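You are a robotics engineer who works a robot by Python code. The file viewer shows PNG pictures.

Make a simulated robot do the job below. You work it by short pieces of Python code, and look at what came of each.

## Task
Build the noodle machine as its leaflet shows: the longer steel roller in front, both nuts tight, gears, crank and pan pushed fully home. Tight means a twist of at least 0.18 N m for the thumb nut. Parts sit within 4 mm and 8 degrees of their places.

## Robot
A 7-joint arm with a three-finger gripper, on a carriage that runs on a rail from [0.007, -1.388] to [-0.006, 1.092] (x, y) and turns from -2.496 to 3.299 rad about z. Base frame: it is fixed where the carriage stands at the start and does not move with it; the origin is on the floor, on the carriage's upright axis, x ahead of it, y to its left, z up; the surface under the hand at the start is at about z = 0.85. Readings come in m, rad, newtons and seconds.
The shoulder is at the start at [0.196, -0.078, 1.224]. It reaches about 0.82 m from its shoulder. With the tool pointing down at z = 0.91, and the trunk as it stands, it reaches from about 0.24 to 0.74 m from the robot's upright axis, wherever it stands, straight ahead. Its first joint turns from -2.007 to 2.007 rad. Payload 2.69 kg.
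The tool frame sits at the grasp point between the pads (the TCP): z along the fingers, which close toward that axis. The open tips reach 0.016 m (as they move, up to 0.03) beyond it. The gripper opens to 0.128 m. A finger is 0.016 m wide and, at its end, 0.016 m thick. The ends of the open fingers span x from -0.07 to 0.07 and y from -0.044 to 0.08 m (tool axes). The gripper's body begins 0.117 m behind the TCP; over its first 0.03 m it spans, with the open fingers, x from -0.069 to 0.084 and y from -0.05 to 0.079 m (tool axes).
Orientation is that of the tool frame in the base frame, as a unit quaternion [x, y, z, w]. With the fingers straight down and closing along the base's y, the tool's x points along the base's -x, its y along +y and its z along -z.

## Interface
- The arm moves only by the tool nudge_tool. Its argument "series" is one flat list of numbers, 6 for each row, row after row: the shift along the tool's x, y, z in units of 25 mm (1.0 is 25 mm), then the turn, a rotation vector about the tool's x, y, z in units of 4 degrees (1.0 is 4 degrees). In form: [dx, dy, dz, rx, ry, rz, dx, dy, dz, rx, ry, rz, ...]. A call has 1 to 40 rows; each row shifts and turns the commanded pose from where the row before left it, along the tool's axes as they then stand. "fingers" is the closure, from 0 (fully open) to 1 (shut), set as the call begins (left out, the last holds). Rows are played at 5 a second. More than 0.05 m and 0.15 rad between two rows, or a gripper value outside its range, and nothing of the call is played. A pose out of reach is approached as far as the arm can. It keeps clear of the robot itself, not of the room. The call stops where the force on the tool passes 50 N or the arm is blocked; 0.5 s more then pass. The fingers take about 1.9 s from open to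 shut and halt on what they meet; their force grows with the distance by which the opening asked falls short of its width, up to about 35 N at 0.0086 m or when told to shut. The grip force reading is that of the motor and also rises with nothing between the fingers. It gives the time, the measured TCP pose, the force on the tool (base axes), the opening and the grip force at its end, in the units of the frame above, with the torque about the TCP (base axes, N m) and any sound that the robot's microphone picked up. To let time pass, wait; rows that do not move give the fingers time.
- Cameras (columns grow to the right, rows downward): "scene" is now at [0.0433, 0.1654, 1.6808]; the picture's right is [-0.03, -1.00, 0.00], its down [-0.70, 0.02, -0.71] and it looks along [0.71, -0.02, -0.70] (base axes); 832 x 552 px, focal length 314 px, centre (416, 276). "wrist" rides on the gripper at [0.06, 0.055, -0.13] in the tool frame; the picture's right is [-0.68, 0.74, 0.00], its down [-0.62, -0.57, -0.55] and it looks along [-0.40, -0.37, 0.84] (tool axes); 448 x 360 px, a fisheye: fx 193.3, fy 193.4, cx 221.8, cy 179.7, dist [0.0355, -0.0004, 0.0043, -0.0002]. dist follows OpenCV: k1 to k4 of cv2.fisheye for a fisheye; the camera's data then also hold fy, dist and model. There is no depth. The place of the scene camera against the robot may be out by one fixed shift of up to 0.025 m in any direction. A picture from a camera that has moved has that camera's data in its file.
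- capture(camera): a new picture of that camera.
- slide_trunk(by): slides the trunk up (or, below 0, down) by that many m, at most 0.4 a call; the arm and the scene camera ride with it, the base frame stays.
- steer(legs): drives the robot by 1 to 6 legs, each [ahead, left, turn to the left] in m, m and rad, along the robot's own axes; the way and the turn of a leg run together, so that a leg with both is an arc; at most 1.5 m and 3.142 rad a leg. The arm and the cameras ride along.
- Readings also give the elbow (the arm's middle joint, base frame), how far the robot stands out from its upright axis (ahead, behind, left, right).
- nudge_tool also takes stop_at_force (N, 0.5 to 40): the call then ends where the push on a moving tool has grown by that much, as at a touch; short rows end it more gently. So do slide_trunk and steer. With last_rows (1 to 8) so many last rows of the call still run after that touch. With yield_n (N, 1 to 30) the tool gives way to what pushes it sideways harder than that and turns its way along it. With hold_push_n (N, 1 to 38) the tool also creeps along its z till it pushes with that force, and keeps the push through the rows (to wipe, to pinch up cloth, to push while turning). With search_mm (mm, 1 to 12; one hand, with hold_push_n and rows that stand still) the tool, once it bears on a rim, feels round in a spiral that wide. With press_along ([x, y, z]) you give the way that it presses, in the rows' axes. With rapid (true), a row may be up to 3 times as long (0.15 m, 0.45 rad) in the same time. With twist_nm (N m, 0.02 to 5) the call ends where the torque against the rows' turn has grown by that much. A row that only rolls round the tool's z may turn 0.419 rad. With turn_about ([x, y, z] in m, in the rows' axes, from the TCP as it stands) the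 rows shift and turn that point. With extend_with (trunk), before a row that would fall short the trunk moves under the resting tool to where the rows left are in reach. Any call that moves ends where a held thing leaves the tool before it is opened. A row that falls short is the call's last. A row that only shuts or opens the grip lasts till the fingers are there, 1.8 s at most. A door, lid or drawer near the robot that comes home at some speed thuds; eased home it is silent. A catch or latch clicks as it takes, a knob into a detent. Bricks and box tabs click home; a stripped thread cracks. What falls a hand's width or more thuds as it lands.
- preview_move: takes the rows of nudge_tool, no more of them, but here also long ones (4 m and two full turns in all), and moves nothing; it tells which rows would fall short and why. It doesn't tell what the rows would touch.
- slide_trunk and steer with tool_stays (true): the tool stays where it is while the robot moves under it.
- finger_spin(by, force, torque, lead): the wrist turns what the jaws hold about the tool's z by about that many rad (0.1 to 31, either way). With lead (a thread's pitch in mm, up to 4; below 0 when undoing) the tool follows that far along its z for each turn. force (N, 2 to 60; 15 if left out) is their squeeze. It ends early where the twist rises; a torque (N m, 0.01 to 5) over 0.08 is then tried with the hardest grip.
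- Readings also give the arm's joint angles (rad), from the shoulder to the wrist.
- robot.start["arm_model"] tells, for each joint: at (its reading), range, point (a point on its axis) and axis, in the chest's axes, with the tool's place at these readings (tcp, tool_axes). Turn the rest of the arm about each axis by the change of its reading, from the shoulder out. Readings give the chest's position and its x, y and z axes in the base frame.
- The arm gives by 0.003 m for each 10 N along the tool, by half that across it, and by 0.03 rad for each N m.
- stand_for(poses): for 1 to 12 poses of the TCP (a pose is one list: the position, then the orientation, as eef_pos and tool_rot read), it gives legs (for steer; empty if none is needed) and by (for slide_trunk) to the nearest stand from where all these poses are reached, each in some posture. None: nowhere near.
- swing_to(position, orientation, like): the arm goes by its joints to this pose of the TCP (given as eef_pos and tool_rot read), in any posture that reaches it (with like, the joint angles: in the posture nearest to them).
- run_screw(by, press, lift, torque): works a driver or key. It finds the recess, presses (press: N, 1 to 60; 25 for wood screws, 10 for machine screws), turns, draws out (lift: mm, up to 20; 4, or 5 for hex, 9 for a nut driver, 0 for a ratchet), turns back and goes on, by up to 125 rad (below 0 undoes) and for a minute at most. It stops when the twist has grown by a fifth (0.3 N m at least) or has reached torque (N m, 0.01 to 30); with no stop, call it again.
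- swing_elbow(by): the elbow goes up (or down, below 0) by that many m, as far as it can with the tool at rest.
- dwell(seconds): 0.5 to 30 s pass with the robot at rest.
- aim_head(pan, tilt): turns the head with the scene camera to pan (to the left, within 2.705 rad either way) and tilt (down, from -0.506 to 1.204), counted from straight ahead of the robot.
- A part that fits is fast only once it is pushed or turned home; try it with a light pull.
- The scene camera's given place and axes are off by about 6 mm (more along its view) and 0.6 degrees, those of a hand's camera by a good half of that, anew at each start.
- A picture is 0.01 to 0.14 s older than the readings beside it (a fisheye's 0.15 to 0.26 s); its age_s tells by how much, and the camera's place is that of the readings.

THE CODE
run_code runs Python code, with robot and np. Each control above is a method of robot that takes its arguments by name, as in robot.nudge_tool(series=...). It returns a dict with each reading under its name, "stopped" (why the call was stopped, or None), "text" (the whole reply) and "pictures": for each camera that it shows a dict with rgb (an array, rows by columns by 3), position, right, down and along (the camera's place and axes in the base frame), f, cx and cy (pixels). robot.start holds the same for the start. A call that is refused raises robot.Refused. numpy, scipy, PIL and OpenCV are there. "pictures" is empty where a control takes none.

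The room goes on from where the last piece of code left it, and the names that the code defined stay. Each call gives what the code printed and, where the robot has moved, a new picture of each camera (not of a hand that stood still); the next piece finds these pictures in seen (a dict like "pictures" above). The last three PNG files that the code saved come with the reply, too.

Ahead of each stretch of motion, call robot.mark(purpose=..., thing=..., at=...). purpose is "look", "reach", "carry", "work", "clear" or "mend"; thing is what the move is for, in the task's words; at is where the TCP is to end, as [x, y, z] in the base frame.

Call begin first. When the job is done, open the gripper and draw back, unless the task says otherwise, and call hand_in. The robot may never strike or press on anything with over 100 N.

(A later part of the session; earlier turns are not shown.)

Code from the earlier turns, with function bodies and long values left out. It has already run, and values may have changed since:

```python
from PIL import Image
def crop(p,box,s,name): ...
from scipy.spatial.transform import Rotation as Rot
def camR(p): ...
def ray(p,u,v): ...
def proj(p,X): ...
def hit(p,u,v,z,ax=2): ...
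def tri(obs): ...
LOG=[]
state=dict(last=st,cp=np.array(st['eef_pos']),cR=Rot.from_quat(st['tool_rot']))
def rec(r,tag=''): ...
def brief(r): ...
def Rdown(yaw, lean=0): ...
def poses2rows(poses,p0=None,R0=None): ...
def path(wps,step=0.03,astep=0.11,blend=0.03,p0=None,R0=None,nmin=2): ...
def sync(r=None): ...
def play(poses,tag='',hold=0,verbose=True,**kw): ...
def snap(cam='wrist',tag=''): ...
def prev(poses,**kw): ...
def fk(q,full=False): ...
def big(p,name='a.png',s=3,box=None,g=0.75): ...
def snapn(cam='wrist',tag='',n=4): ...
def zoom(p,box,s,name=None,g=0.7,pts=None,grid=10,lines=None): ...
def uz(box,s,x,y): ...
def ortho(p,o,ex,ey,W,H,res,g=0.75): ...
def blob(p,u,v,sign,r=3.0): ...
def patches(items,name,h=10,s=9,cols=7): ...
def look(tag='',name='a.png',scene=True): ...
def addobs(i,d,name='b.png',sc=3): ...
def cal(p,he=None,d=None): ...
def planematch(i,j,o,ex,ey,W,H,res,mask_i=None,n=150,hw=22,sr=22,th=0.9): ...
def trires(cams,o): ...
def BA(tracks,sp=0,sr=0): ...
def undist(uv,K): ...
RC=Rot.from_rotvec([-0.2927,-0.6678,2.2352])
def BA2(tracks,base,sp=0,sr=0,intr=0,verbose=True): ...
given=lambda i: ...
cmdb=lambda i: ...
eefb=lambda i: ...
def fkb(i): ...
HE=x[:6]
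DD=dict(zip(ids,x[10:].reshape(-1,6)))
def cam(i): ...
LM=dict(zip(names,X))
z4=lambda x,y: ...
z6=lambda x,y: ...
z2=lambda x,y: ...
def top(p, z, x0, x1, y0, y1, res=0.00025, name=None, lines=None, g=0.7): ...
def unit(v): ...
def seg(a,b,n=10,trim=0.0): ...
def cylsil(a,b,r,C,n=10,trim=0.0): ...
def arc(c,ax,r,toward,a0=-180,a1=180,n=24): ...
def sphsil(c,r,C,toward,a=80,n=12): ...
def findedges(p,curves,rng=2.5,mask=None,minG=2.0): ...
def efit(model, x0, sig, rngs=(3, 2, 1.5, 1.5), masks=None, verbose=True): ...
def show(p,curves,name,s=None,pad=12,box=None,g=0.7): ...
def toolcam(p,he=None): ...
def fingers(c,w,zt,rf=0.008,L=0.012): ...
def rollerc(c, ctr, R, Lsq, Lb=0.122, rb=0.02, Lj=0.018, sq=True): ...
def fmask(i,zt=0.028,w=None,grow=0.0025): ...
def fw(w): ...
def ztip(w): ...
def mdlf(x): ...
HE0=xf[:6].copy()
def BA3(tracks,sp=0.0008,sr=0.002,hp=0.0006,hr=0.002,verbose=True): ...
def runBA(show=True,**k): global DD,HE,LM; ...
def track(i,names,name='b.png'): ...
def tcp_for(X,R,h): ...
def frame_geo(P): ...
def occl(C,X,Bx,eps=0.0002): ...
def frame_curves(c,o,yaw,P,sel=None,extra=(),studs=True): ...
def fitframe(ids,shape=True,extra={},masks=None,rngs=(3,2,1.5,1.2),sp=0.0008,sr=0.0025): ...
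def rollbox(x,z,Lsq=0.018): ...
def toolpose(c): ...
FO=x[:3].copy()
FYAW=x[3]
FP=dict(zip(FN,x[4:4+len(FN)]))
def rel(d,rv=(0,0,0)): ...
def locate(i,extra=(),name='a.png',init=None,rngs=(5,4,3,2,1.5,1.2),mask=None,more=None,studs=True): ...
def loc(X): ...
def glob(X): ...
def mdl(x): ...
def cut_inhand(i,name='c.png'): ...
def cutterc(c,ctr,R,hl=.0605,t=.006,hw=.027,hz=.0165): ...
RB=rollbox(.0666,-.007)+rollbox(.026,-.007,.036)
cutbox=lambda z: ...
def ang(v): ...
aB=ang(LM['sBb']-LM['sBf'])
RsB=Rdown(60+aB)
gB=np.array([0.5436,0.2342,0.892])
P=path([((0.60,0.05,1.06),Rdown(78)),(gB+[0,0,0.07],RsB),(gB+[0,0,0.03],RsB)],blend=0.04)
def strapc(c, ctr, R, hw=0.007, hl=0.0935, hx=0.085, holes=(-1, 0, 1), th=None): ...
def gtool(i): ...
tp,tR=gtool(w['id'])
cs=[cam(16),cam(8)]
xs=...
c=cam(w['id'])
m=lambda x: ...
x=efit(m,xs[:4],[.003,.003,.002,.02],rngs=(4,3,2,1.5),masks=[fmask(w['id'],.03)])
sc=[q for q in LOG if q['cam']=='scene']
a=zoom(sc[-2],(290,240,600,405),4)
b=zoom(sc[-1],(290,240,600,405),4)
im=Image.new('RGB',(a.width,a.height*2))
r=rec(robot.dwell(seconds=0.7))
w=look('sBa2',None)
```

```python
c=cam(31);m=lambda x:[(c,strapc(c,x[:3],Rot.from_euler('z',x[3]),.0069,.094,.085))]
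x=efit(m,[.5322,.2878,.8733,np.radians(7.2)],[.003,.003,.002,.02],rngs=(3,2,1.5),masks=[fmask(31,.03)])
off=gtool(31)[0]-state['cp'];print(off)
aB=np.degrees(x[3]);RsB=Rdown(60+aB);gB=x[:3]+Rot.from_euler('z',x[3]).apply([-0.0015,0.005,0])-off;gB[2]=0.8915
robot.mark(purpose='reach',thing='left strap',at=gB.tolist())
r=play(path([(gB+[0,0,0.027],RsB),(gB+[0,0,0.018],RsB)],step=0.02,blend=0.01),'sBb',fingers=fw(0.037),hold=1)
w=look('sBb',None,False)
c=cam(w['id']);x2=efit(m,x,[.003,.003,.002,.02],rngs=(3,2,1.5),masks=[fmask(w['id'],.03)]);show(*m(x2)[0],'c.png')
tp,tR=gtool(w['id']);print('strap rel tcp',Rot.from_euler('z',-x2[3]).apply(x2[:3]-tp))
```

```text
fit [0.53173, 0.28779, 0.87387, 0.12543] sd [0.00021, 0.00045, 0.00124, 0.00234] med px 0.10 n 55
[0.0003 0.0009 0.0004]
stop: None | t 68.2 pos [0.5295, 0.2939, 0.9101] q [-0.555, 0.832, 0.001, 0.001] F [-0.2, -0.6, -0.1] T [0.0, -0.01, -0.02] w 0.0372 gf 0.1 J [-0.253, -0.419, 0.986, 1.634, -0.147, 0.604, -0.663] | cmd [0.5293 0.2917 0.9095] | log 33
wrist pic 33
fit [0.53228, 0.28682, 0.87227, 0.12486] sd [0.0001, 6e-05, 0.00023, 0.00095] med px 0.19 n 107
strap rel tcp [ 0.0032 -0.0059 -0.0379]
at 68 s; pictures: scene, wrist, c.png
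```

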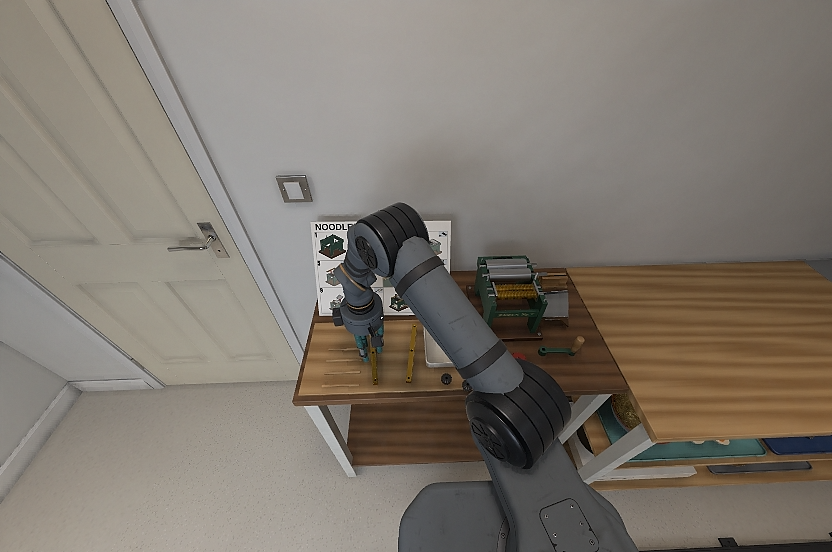

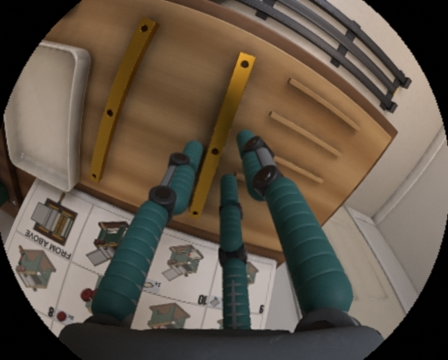

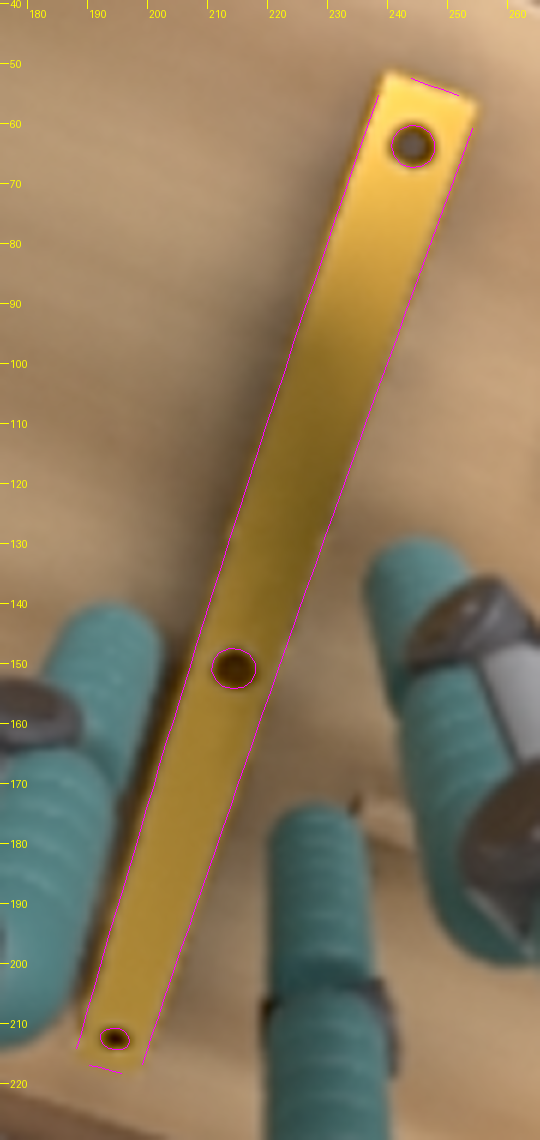

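```python
r=play(path([rel((0.001,-0.0006,-0.012)),rel((0.001,-0.0006,-0.0215))],step=0.003),'sBc',stop_at_force=2.5);print(r['text'][:400])
r=play([],hold=1,fingers=fw(0.012))
r=play([],hold=1,verbose=False)
w=look('sBgrip',None,False)
def strap_inhand(i,R0,x0,name='c.png'):
    c=toolcam(i);m=lambda x:[(c,strapc(c,x[:3],R0*Rot.from_rotvec(x[3:]),.0069,.094,.085))]
    x=efit(m,x0,[.003,.003,.003,.05,.03,.02],rngs=(4,3,2,1.5,1.2),masks=[fmask(i,.029,grow=.001)]);show(*m(x)[0],name);return x
R0B=Rdown(60).inv()
hB=strap_inhand(w['id'],R0B,np.r_[R0B.apply([.002,-.005,-.019]),0,0,0]);print(R0B.inv().apply(hB[:3]))
```

```text
stop: None | t 70.6 pos [0.5303, 0.2923, 0.8869] q [-0.555, 0.832, 0.002, 0.002] F [-1.1, 0.8, 0.2] T [0.01, -0.01, -0.03] w 0.0372 gf 0.0 J [-0.253, -0.415, 1.047, 1.609, -0.134, 0.559, -0.656] | cmd [0.5303 0.2911 0.888 ] | log 34
time: 70.6
eef_pos: [0.5303, 0.2923, 0.8869]
tool_rot: [-0.555, 0.832, 0.002, 0.002]
ft_force: [-1.1, 0.8, 0.2]
torque: [0.01, -0.01, -0.03]
gripper_width: 0.0372
finger_force: 0.0
joint angles: [-0.253, -0.415, 1.047, 1.609, -0.134, 0.559, -0.656]
elbow: [0.42, 0.2057, 1.3593]
joints allow a turn about the tool's z of: [3.84, -2.269]
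trunk travel left (down, up): [-0.862, 0.128]
robot x, y, headi
stop: None | t 71.6 pos [0.5304, 0.2922, 0.8868] q [-0.555, 0.832, 0.001, 0.001] F [0.7, -0.1, 0.3] T [-0.03, 0.0, -0.01] w 0.0231 gf 34.8 J [-0.253, -0.414, 1.047, 1.609, -0.136, 0.56, -0.654] | cmd [0.5303 0.2911 0.888 ] | log 34
wrist pic 34
fit [0.00272, -0.00377, 0.01431, -0.01688, -0.0064, -0.00272] sd [0.00014, 0.00011, 0.0004, 0.03942, 0.01664, 0.00259] med px 0.20 n 77
[ 0.0019 -0.0042 -0.0143]
at 72 s; pictures: scene, wrist, c.png
```

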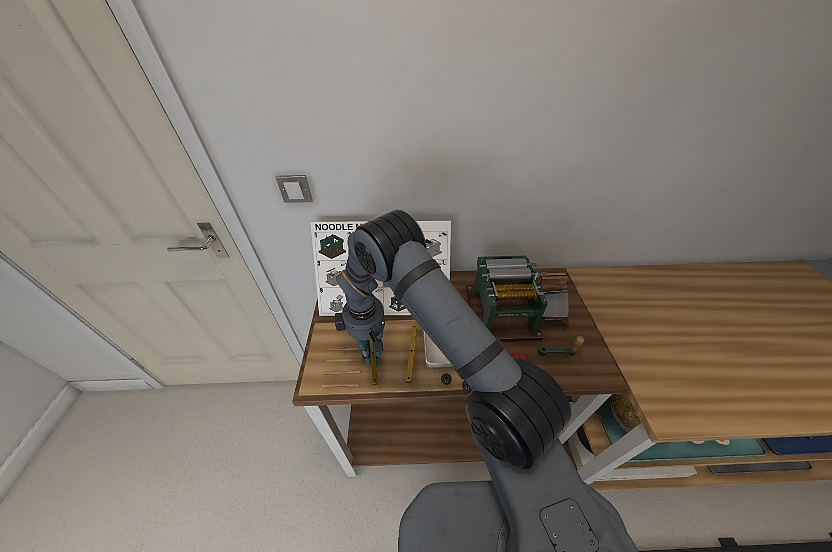

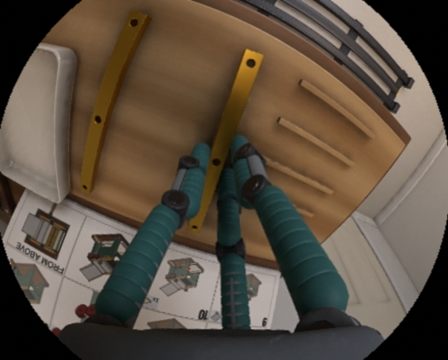

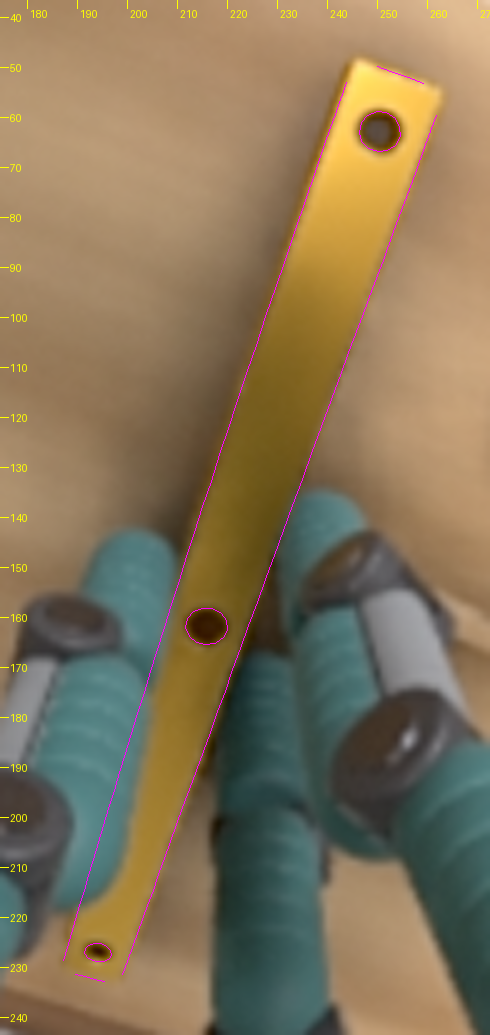

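```python
for i in (2,8,22,10,31,33,34):
    c=toolcam(i);m=lambda x:[(c,fingers(c,x[1],x[0],0.0078))]
    print(i,LOG[i]['w'],round(ztip(LOG[i]['w']),4),end=' ');x=efit(m,[ztip(LOG[i]['w']),LOG[i]['w']],[.005,.002],rngs=(4,3,2,1.5))
    if i==33: show(*m(x)[0],'a.png')
c=cam(34);aA=ang(LM['sAb']-LM['sAf'])
m=lambda x:[(c,strapc(c,x[:3],Rot.from_euler('z',x[3]),.0069,.094,.085,th=x[4]))]
xA=efit(m,[*LM['sAm'],np.radians(aA),.012],[.002,.002,.002,.02,.003],rngs=(2.5,2,1.5));show(*m(xA)[0],'b.png')
```

```text
2 0.1282 0.0162 fit [0.01582, 0.12954] sd [0.00022, 0.00015] med px 0.37 n 72
8 0.0925 0.0261 fit [0.02556, 0.09363] sd [0.00026, 0.00019] med px 0.37 n 71
22 0.0879 0.0269 fit [0.02671, 0.08858] sd [0.00025, 0.00018] med px 0.40 n 72
10 0.0719 0.0289 fit [0.02985, 0.07172] sd [0.00032, 0.00018] med px 0.41 n 71
31 0.0425 0.0299 fit [0.03022, 0.04203] sd [0.00027, 0.00019] med px 0.38 n 72
33 0.0372 0.0298 fit [0.02997, 0.03745] sd [0.00026, 0.00021] med px 0.41 n 71
34 0.0231 0.0288 fit [0.03009, 0.02223] sd [0.00027, 0.00015] med px 0.32 n 67
fit [0.53502, 0.17678, 0.87387, -0.11948, 0.01162] sd [8e-05, 0.00011, 0.00019, 0.00064, 0.00017] med px 0.11 n 169
at 72 s; pictures: a.png, b.png
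```

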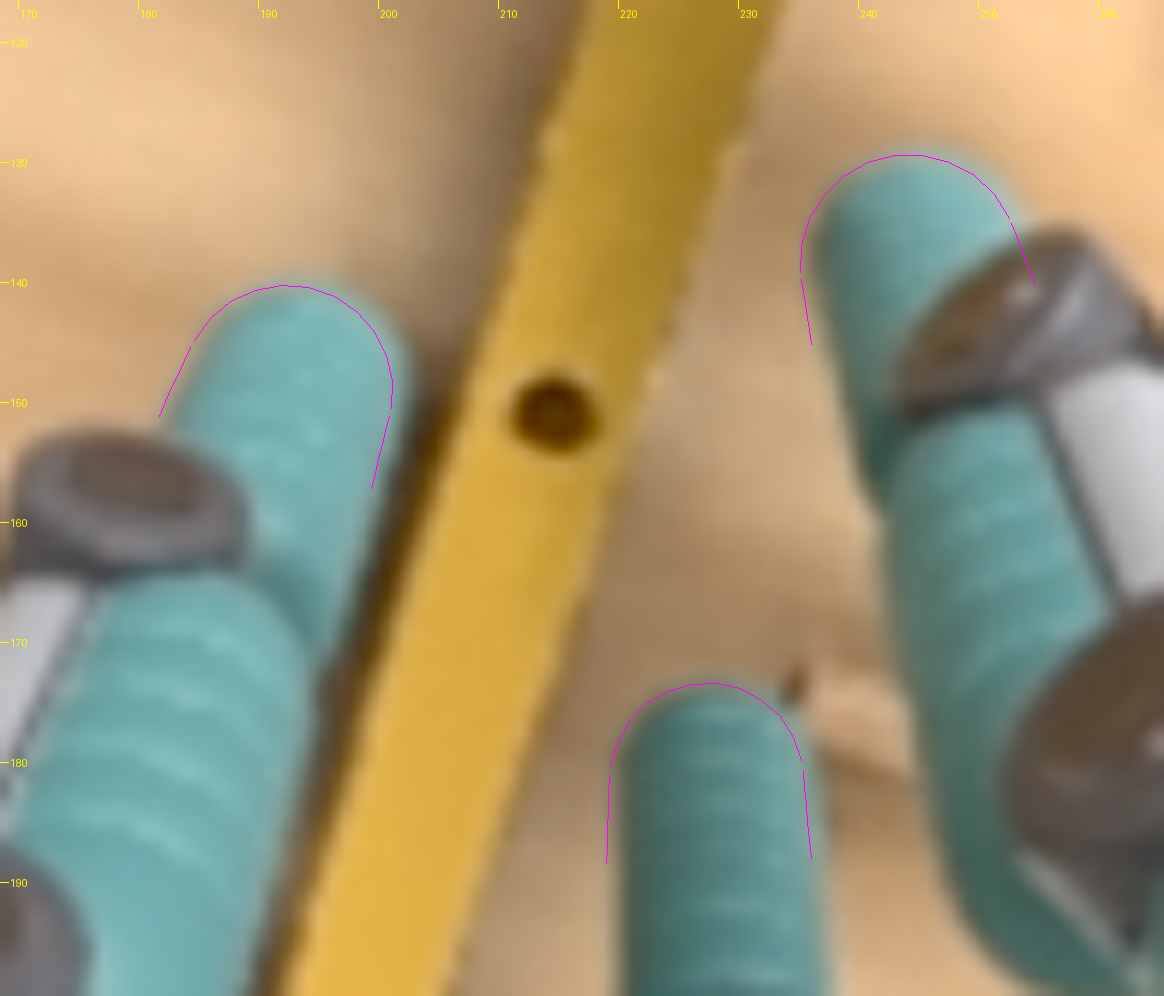

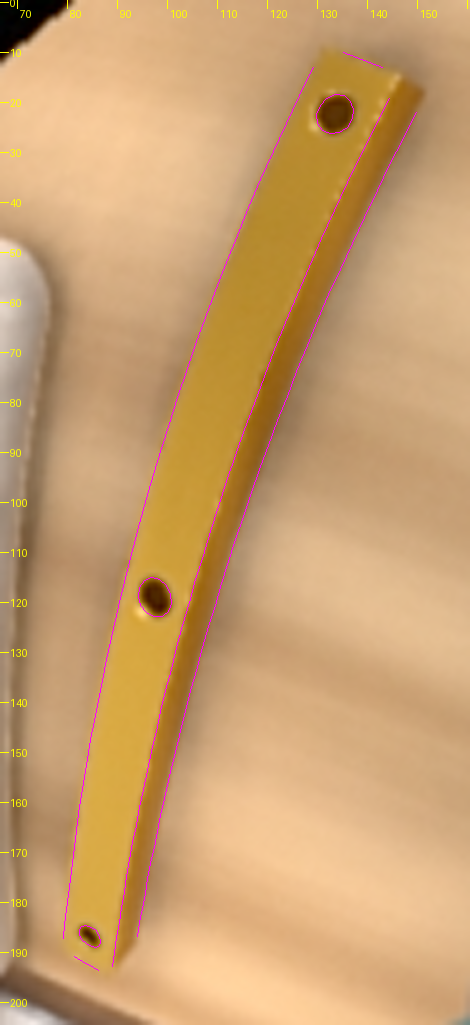

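```python
dz=0.0035;dHE=np.r_[RC.inv().apply([0,0,dz]),0,0,0];HE=HE+dHE;HE0=HE0+dHE;FO=FO-[0,0,dz];LM={k:v-[0,0,dz] for k,v in LM.items()};hB[2]+=dz
_fmask=fmask
def fmask(i,zt=0.028,w=None,grow=0.0025): return _fmask(i,zt+0.0035,w,grow)
YM=(FP['wi']+FP['wo'])/2
Rp=Rdown(60+np.degrees(FYAW));g2=tcp_for(glob((0,YM,0.043)),Rp,hB[:3])-[0.0015,0.002,0]
robot.mark(purpose='carry',thing='left strap',at=(g2-[0,0,.031]).tolist())
P=path([(state['cp']+[0,0,0.07],RsB),((0.585,0.09,1.075),Rp),(g2+[0,0,0.025],Rp),(g2,Rp)],blend=0.04)
r=play(P,'sBover',hold=2);w=look('sBover',None)
hB=strap_inhand(w['id'],R0B,hB)
CB=cutbox(-.007)
sbox=lambda y,z:[((-.096,y-.009,z-.013),(.096,y+.009,z+.001))]
tp,tR=locate(w['id'],RB+CB+sbox(YM,.043))
def strap_report(tp,tR,R0,h):
    R=tR*R0*Rot.from_rotvec(h[3:]);c=tp+tR.apply(h[:3])
    for k in(-1,0,1): print('hole bottom',k,np.round(loc(c+R.apply([k*.085,0,-.012]))*1e3,1))
strap_report(tp,tR,R0B,hB)
```

```text
stop: None | t 76.7 pos [0.675, -0.0445, 1.0683] q [-0.504, 0.864, 0.003, -0.001] F [0.6, -0.2, -2.8] T [0.04, -0.01, -0.01] w 0.0231 gf 35.1 J [0.183, -0.147, 0.826, 1.175, -0.377, 1.353, -1.478] | cmd [ 0.673  -0.0461  1.0678] | log 35
wrist pic 35
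fit [0.00287, -0.00385, 0.0176, -0.04065, -0.01467, -0.00447] sd [0.00014, 0.00012, 0.00039, 0.03618, 0.01628, 0.00277] med px 0.18 n 77
fit [-0.00069, 0.00091, -0.00022, 0.00418, -0.00227, 0.00257] sd [0.00039, 0.00058, 0.00038, 0.00284, 0.00149, 0.00114] med px 0.12 n 120
true tool [ 0.6738 -0.0437  1.0683] minus cmd [0.0008 0.0024 0.0004] [0.0081 0.0014 0.0081]
hole bottom -1 [-85.6  69.4  30.5]
hole bottom 0 [-0.6 69.7 31.6]
hole bottom 1 [84.4 70.  32.7]
at 77 s; pictures: scene, wrist, c.png, a.png
```

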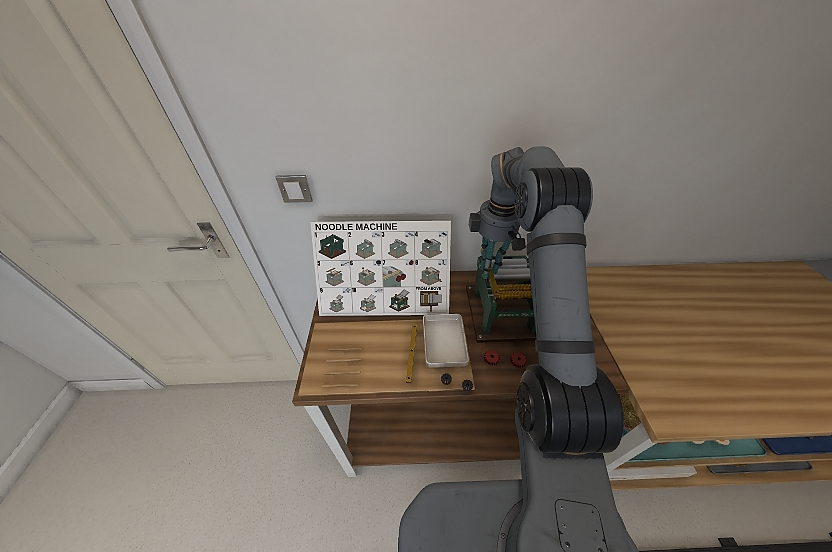

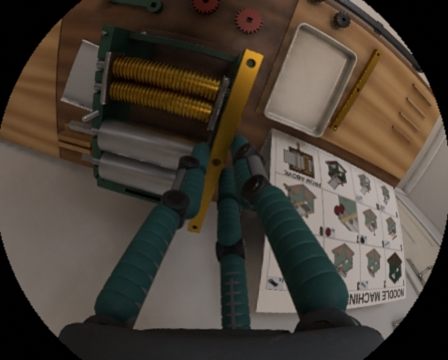

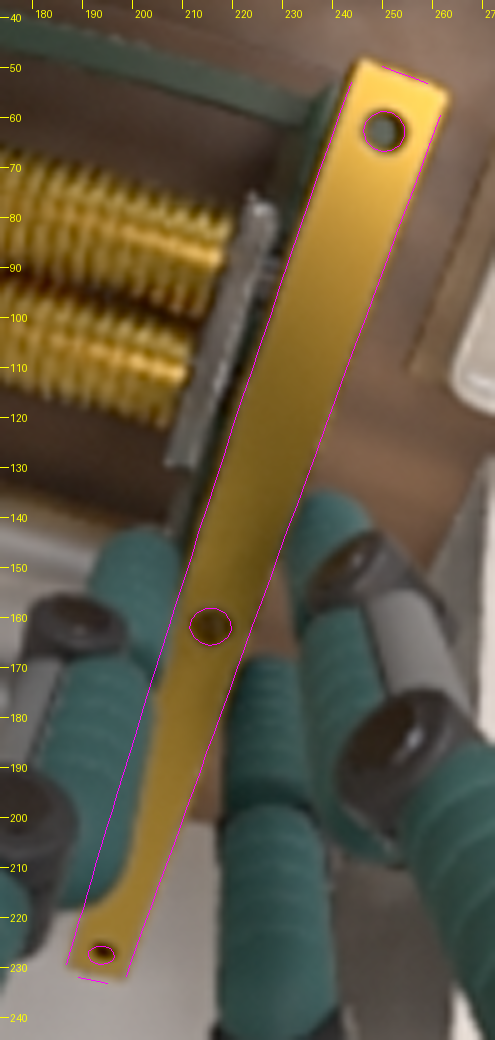

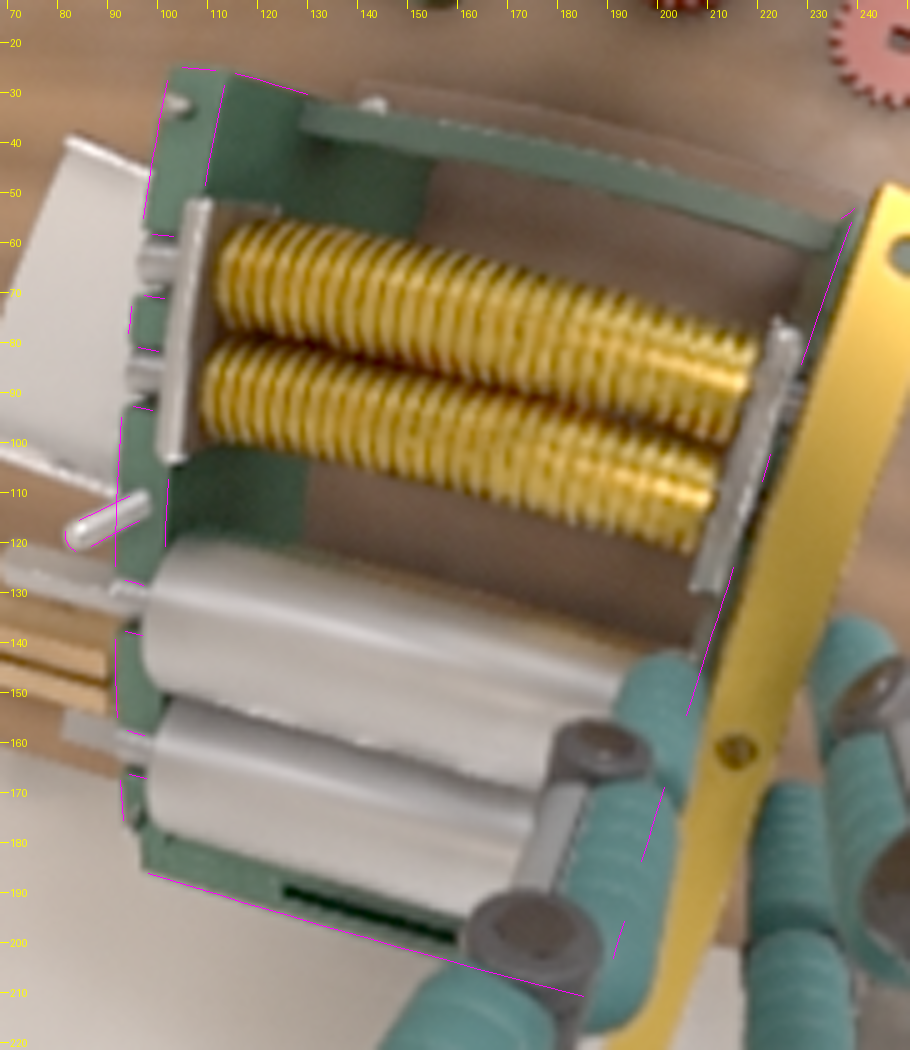

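```python
r=play(path([rel((0.0006,-0.0002,-0.004),(0,0,-0.003)),rel((0.0006,-0.0002,-0.033),(0,0,-0.003))],step=0.004,blend=0.002),'sBin',stop_at_force=7)
w=look('sBin',None,False)
hB=strap_inhand(w['id'],R0B,hB)
tp,tR=locate(w['id'],RB+CB+sbox(YM,r['eef_pos'][2]-1.025),init=DD[35]);strap_report(tp,tR,R0B,hB)
```

```text
stop: None | t 79.0 pos [0.6746, -0.0442, 1.0366] q [-0.501, 0.866, 0.001, 0.002] F [0.8, 0.8, 2.7] T [-0.02, 0.26, 0.01] w 0.0231 gf 35.2 J [0.187, -0.148, 0.869, 1.227, -0.335, 1.229, -1.428] | cmd [ 0.6736 -0.0463  1.0348] | log 37
wrist pic 37
fit [0.00278, -0.00383, 0.01808, -0.05755, -0.0088, -0.00349] sd [0.00014, 0.00011, 0.00042, 0.03353, 0.01587, 0.00281] med px 0.13 n 77
fit [-0.00031, 0.00053, 0.00058, 0.00612, -0.00065, 0.00137] sd [0.00035, 0.00047, 0.00034, 0.0025, 0.00142, 0.00141] med px 0.14 n 98
true tool [ 0.6746 -0.0442  1.0373] minus cmd [0.0009 0.002  0.0024] [0.0106 0.0006 0.0031]
hole bottom -1 [-84.8  69.4  -0.6]
hole bottom 0 [ 0.1 69.1  0.1]
hole bottom 1 [85.1 68.8  0.8]
at 79 s; pictures: scene, wrist, c.png, a.png
```

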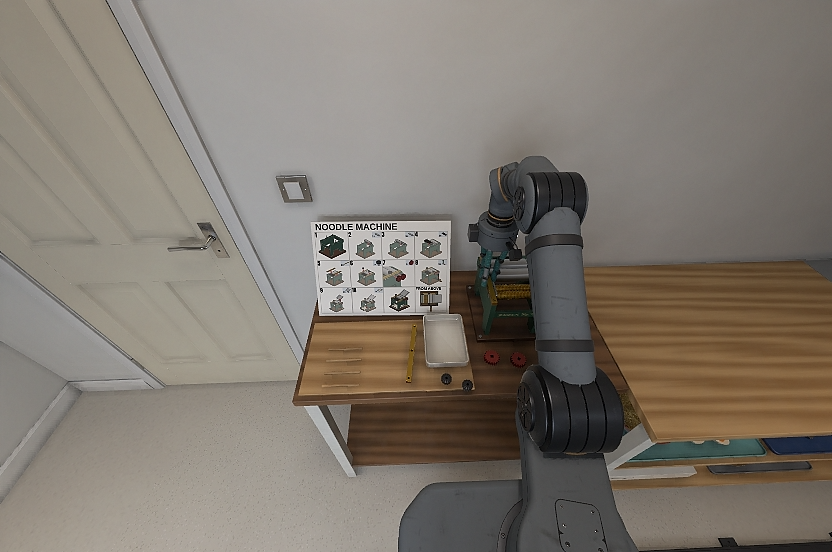

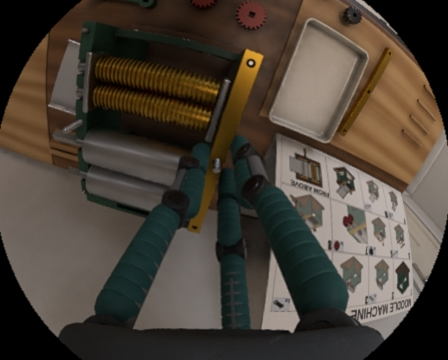

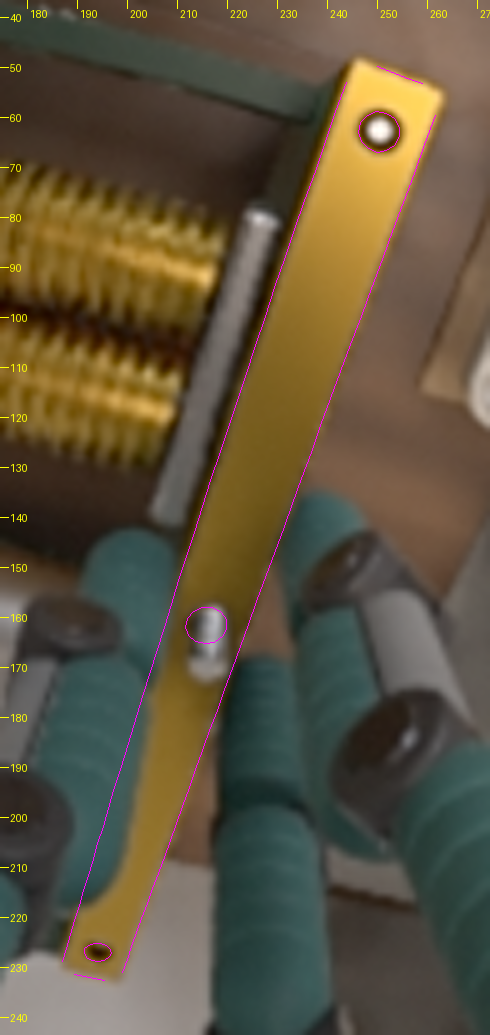

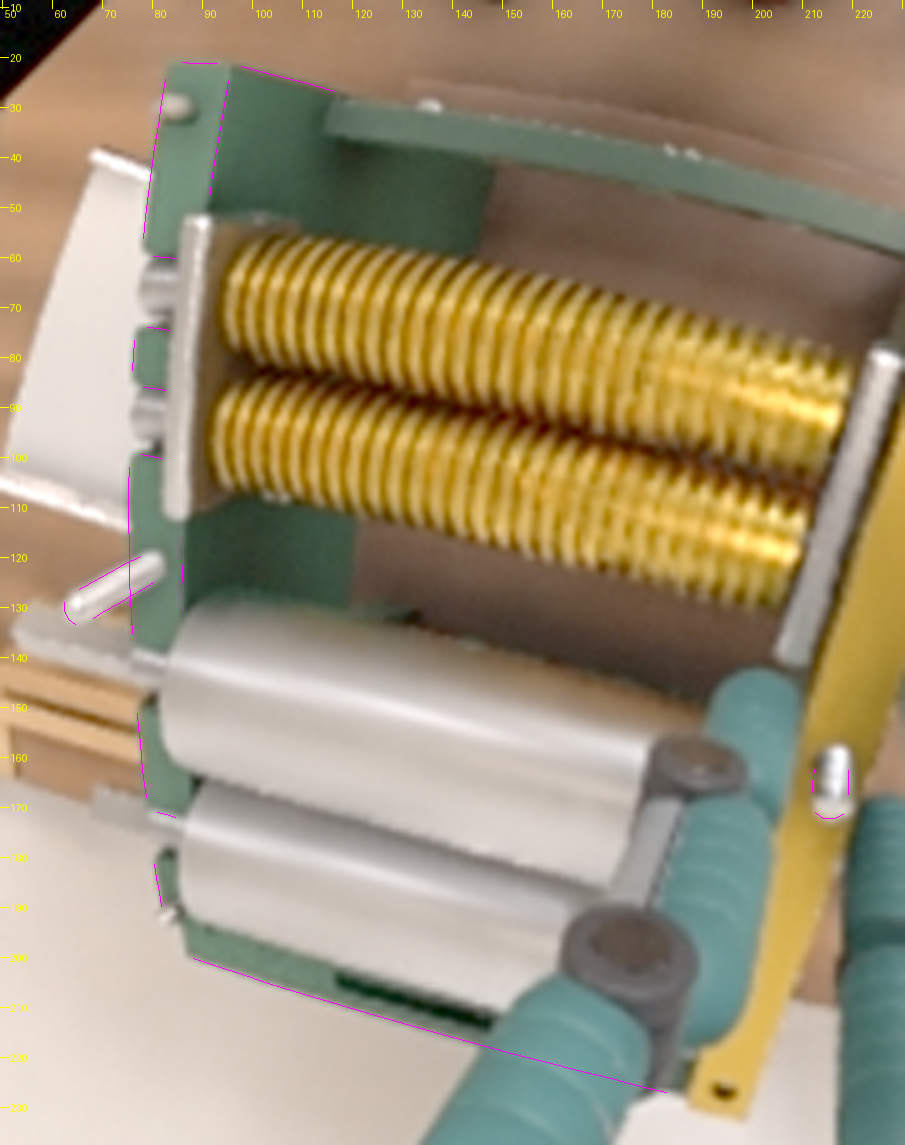

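```python
robot.mark(purpose='clear',thing='left strap',at=(state['cp']+[0,0,0.045]).tolist())
r=play([],hold=1,fingers=fw(0.036))
aA=-6.8;RsA=Rdown(120+aA);gA=np.array([0.535,0.1762,0.8885])+Rot.from_euler('z',aA,degrees=True).apply([-0.002,-0.0047,0])-[0.0003,0.001,0]
robot.mark(purpose='reach',thing='right strap',at=gA.tolist())
P=path([rel((0,0,0.055)),(gA+[0.01,-0.02,0.11],Rdown(105)),(gA+[0,0,0.05],RsA),(gA+[0,0,0.021],RsA)],blend=0.02)
r=play(P,'sAa',hold=2);w=look('sAa',None)
c=cam(w['id']);m=lambda x:[(c,strapc(c,x[:3],Rot.from_euler('z',x[3]),.0069,.094,.085,th=.012))]
x2=efit(m,[0.535,0.1762,0.87,np.radians(aA)],[.003,.003,.002,.02],rngs=(3,2,1.5),masks=[fmask(w['id'],.03)]);show(*m(x2)[0],'c.png')
tp,tR=gtool(w['id']);print('strap rel tcp',Rot.from_euler('z',-x2[3]).apply(x2[:3]-tp))
```

```text
stop: None | t 80.2 pos [0.6747, -0.0442, 1.0368] q [-0.501, 0.866, 0.002, 0.002] F [0.0, 0.1, 0.9] T [0.0, -0.01, 0.0] w 0.0367 gf 0.0 J [0.187, -0.148, 0.869, 1.223, -0.337, 1.234, -1.429] | cmd [ 0.6736 -0.0463  1.0348] | log 38
stop: None | t 84.0 pos [0.532, 0.1713, 0.9098] q [0.835, -0.55, -0.001, 0.002] F [-0.2, 0.9, 0.2] T [-0.02, -0.02, -0.02] w 0.0367 gf 0.2 J [0.042, -0.557, 0.902, 1.878, -0.106, 0.422, -1.569] | cmd [0.5322 0.1708 0.9095] | log 38
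wrist pic 38
fit [0.53615, 0.17604, 0.872, -0.11774] sd [9e-05, 0.00011, 0.00021, 0.00084] med px 0.15 n 114
strap rel tcp [ 0.0036  0.0044 -0.0383]
at 84 s; pictures: scene, wrist, c.png
```

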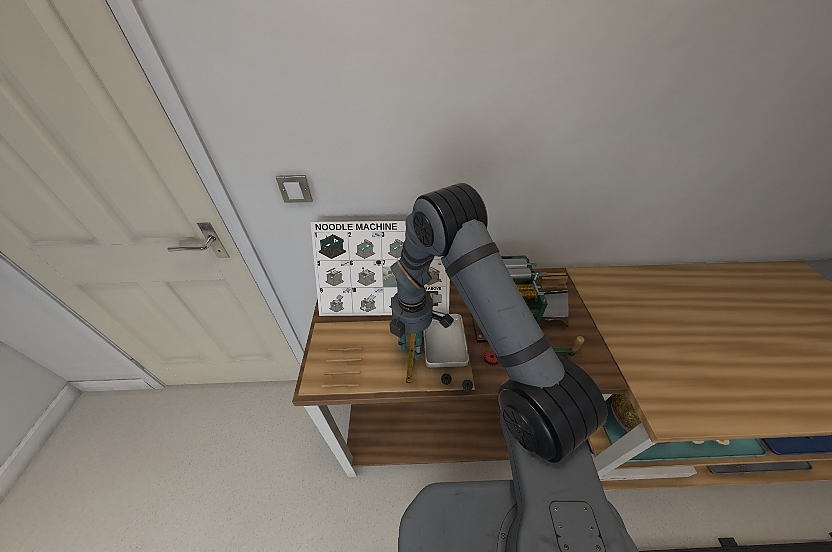

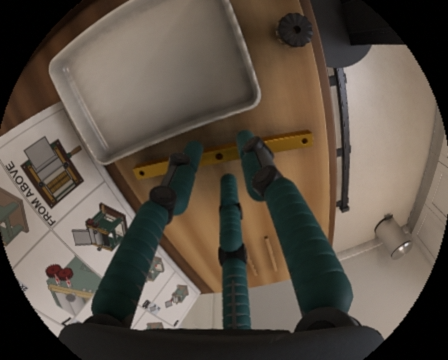

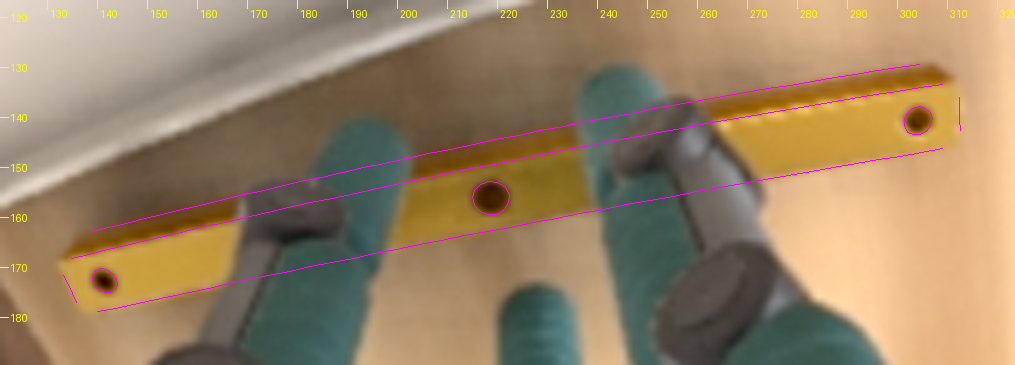

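```python
r=play(path([rel((0.0012,-0.0002,-0.012)),rel((0.0012,-0.0002,-0.0198))],step=0.005),'sAc',stop_at_force=3)
r=play([],hold=1,fingers=fw(0.012));assert 0.021<r['gripper_width']<0.026
R0A=Rdown(120).inv();hA=np.r_[R0A.apply([.0024,.0045,-.0185]),0,0,0]
Rp=Rdown(120+np.degrees(FYAW)-0.2);g2=tcp_for(glob((0,-YM,0.043)),Rp,hA[:3])-[0.001,0.002,0]
robot.mark(purpose='carry',thing='right strap',at=(g2-[0,0,.031]).tolist())
P=path([(state['cp']+[0,0,0.08],RsA),((0.565,0.07,1.08),Rp),(g2+[0,0,0.025],Rp),(g2,Rp)],blend=0.04)
pr=prev(P);assert 'every row' in pr['text']
r=play(P,'sAover',hold=2);w=look('sAover',None)
hA=strap_inhand(w['id'],R0A,hA)
tp,tR=locate(w['id'],RB+CB+sbox(YM,.012)+sbox(-YM,.043));strap_report(tp,tR,R0A,hA)
```

```text
stop: None | t 85.5 pos [0.5336, 0.1706, 0.8898] q [0.835, -0.55, -0.001, 0.002] F [0.5, 0.0, -0.1] T [0.01, 0.02, 0.0] w 0.0367 gf 0.0 J [0.04, -0.552, 0.965, 1.85, -0.096, 0.382, -1.564] | cmd [0.5334 0.1706 0.8897] | log 40
stop: None | t 86.5 pos [0.5338, 0.1706, 0.8897] q [0.836, -0.549, -0.002, 0.001] F [0.6, -0.2, 1.1] T [-0.01, -0.03, 0.04] w 0.0231 gf 34.2 J [0.04, -0.552, 0.965, 1.848, -0.096, 0.382, -1.564] | cmd [0.5334 0.1706 0.8897] | log 40
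every row is in reach
stop: None | t 91.2 pos [0.6764, -0.1961, 1.068] q [0.866, -0.5, -0.001, 0.0] F [-0.5, 0.0, -3.2] T [-0.02, 0.02, 0.02] w 0.0231 gf 34.6 J [0.407, -0.129, 0.97, 0.873, -0.454, 1.548, -2.826] | cmd [ 0.6737 -0.1942  1.0685] | log 40
wrist pic 40
fit [-0.00343, -0.00343, 0.01876, -0.02122, 0.00024, -0.00183] sd [0.00012, 0.00012, 0.00017, 0.01437, 0.00317, 0.00188] med px 0.12 n 94
fit [1e-05, 0.00138, -0.00073, 0.00138, -0.00183, 0.00108] sd [0.00056, 0.00065, 0.00038, 0.00333, 0.00242, 0.00158] med px 0.12 n 52
true tool [ 0.6757 -0.1932  1.068 ] minus cmd [ 0.002   0.001  -0.0006] [ 0.0023 -0.0005  0.0028]
hole bottom -1 [-85.1 -70.5  30.2]
hole bottom 0 [ -0.1 -70.7  30.2]
hole bottom 1 [ 84.9 -70.9  30.2]
at 91 s; pictures: scene, wrist, c.png, a.png
```

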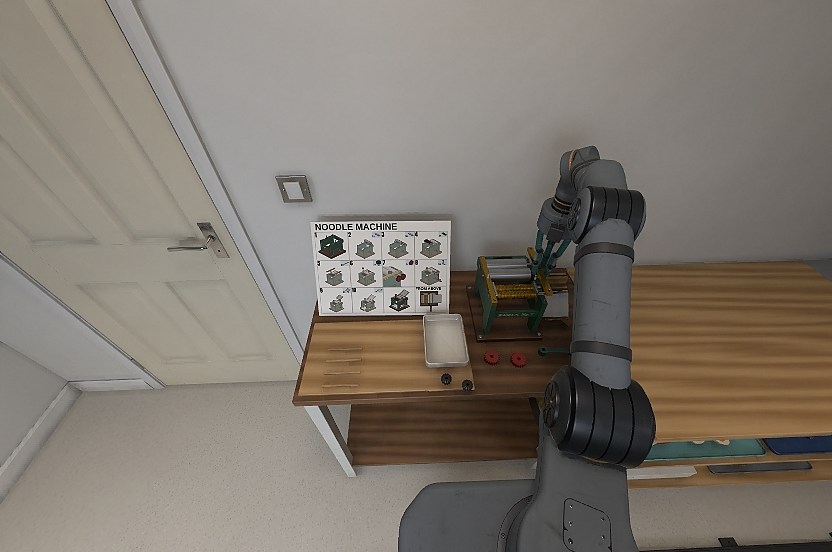

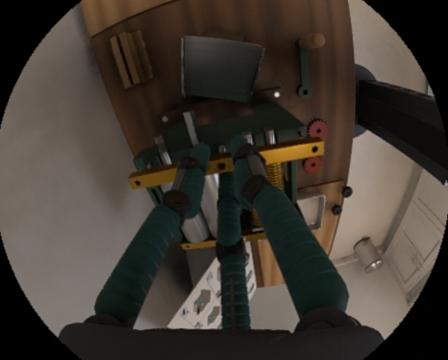

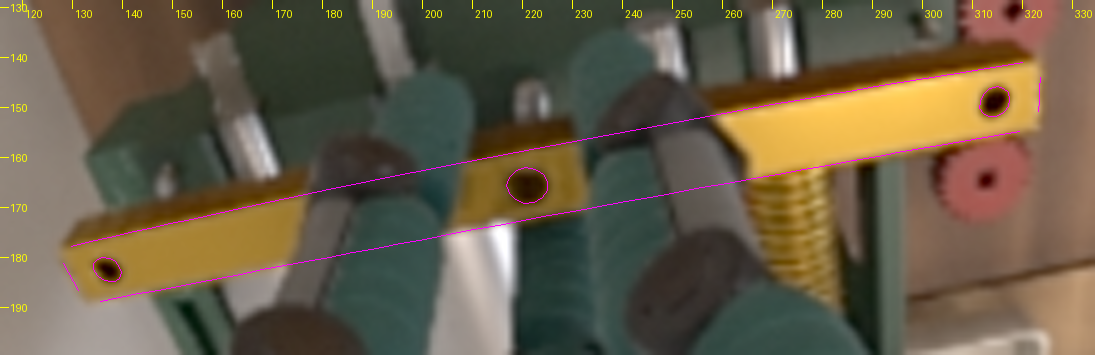

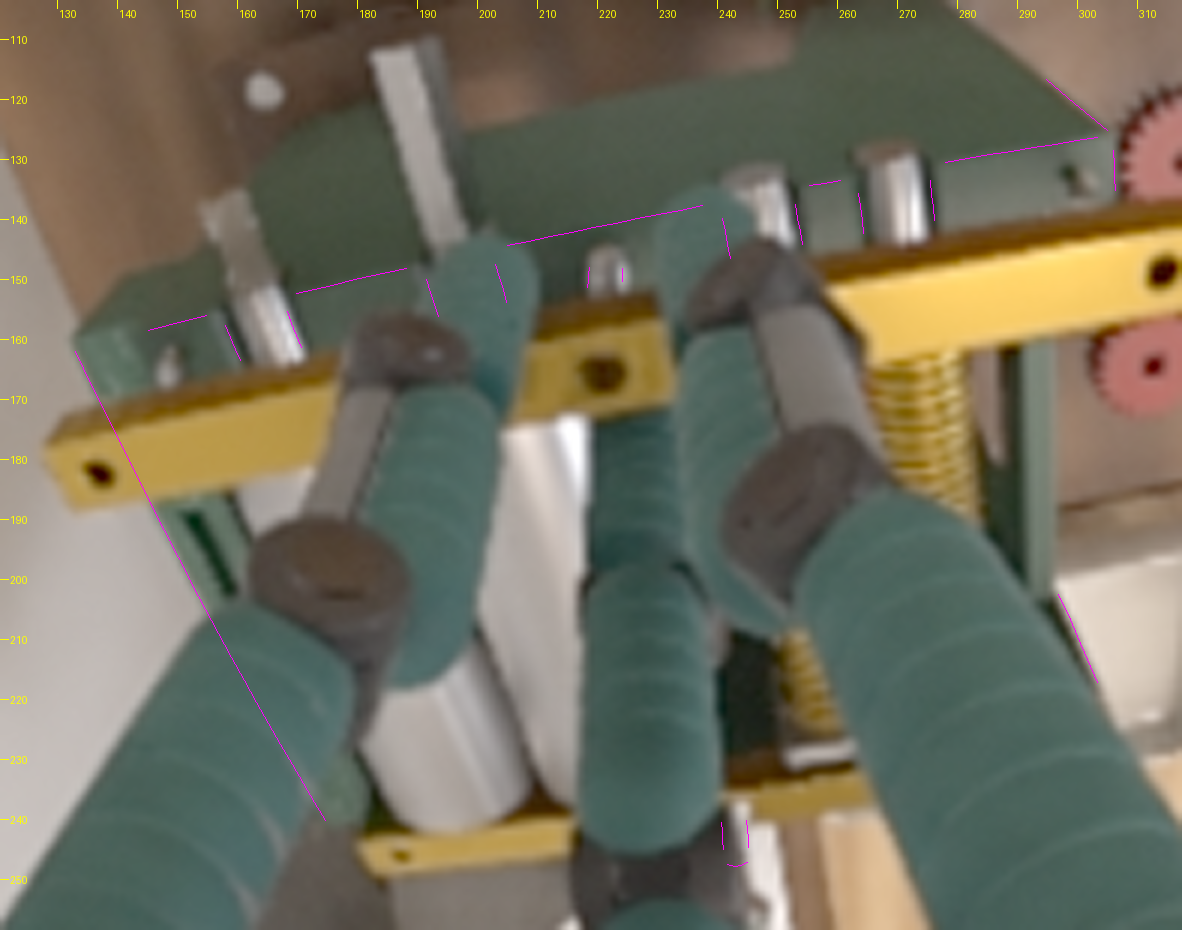

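```python
print(proj(cam(40),glob([(0,-YM-.003,0),(.085,-YM-.0025,0),(-.085,-YM,.009)])))
r=play(path([rel((0.0001,0.0009,-0.003),(0,0,0.002)),rel((0.0001,0.0009,-0.0315),(0,0,0.002))],step=0.004,blend=0.002),'sAin',stop_at_force=7)
w=look('sAin',None,False)
hA=strap_inhand(w['id'],R0A,hA)
tp,tR=locate(w['id'],RB+CB+sbox(YM,.012)+sbox(-YM,r['eef_pos'][2]-1.025),init=DD[40]);strap_report(tp,tR,R0A,hA)
```

```text
[[220.9041 144.6414]
 [149.5828 161.04  ]
 [301.6851 136.1678]]
stop: stopped in row 9: the force on the tool changed by as much as was asked; the commanded pose now lies on the row's line, as far along as the tool got | t 93.5 pos [0.6756, -0.1947, 1.0466] q [0.866, -0.5, 0.0, 0.0] F [0.1, -1.7, -2.8] T [-0.04, 0.0, -0.03] w 0.0231 gf 34.7 J [0.412, -0.143, 0.983, 0.942, -0.415, 1.442, -2.779] | cmd [ 0.6756 -0.1947  1.0466] | log 42
wrist pic 42
fit [-0.00343, -0.00358, 0.01886, -0.0114, 0.00625, 0.00077] sd [0.00013, 0.00013, 0.00017, 0.01484, 0.00334, 0.00194] med px 0.10 n 93
fit [-0.0003, 0.00247, -0.00153, 0.00224, 0.00043, 0.00093] sd [0.00084, 0.00059, 0.00044, 0.00344, 0.003, 0.00161] med px 0.08 n 36
true tool [ 0.6752 -0.1916  1.0464] minus cmd [-0.0004  0.0031 -0.0002] [0.0014 0.0003 0.0027]
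hole bottom -1 [-85.6 -68.8   9. ]
hole bottom 0 [ -0.6 -68.9   8.5]
hole bottom 1 [ 84.4 -69.    7.9]
at 93 s; pictures: scene, wrist, c.png, a.png
```

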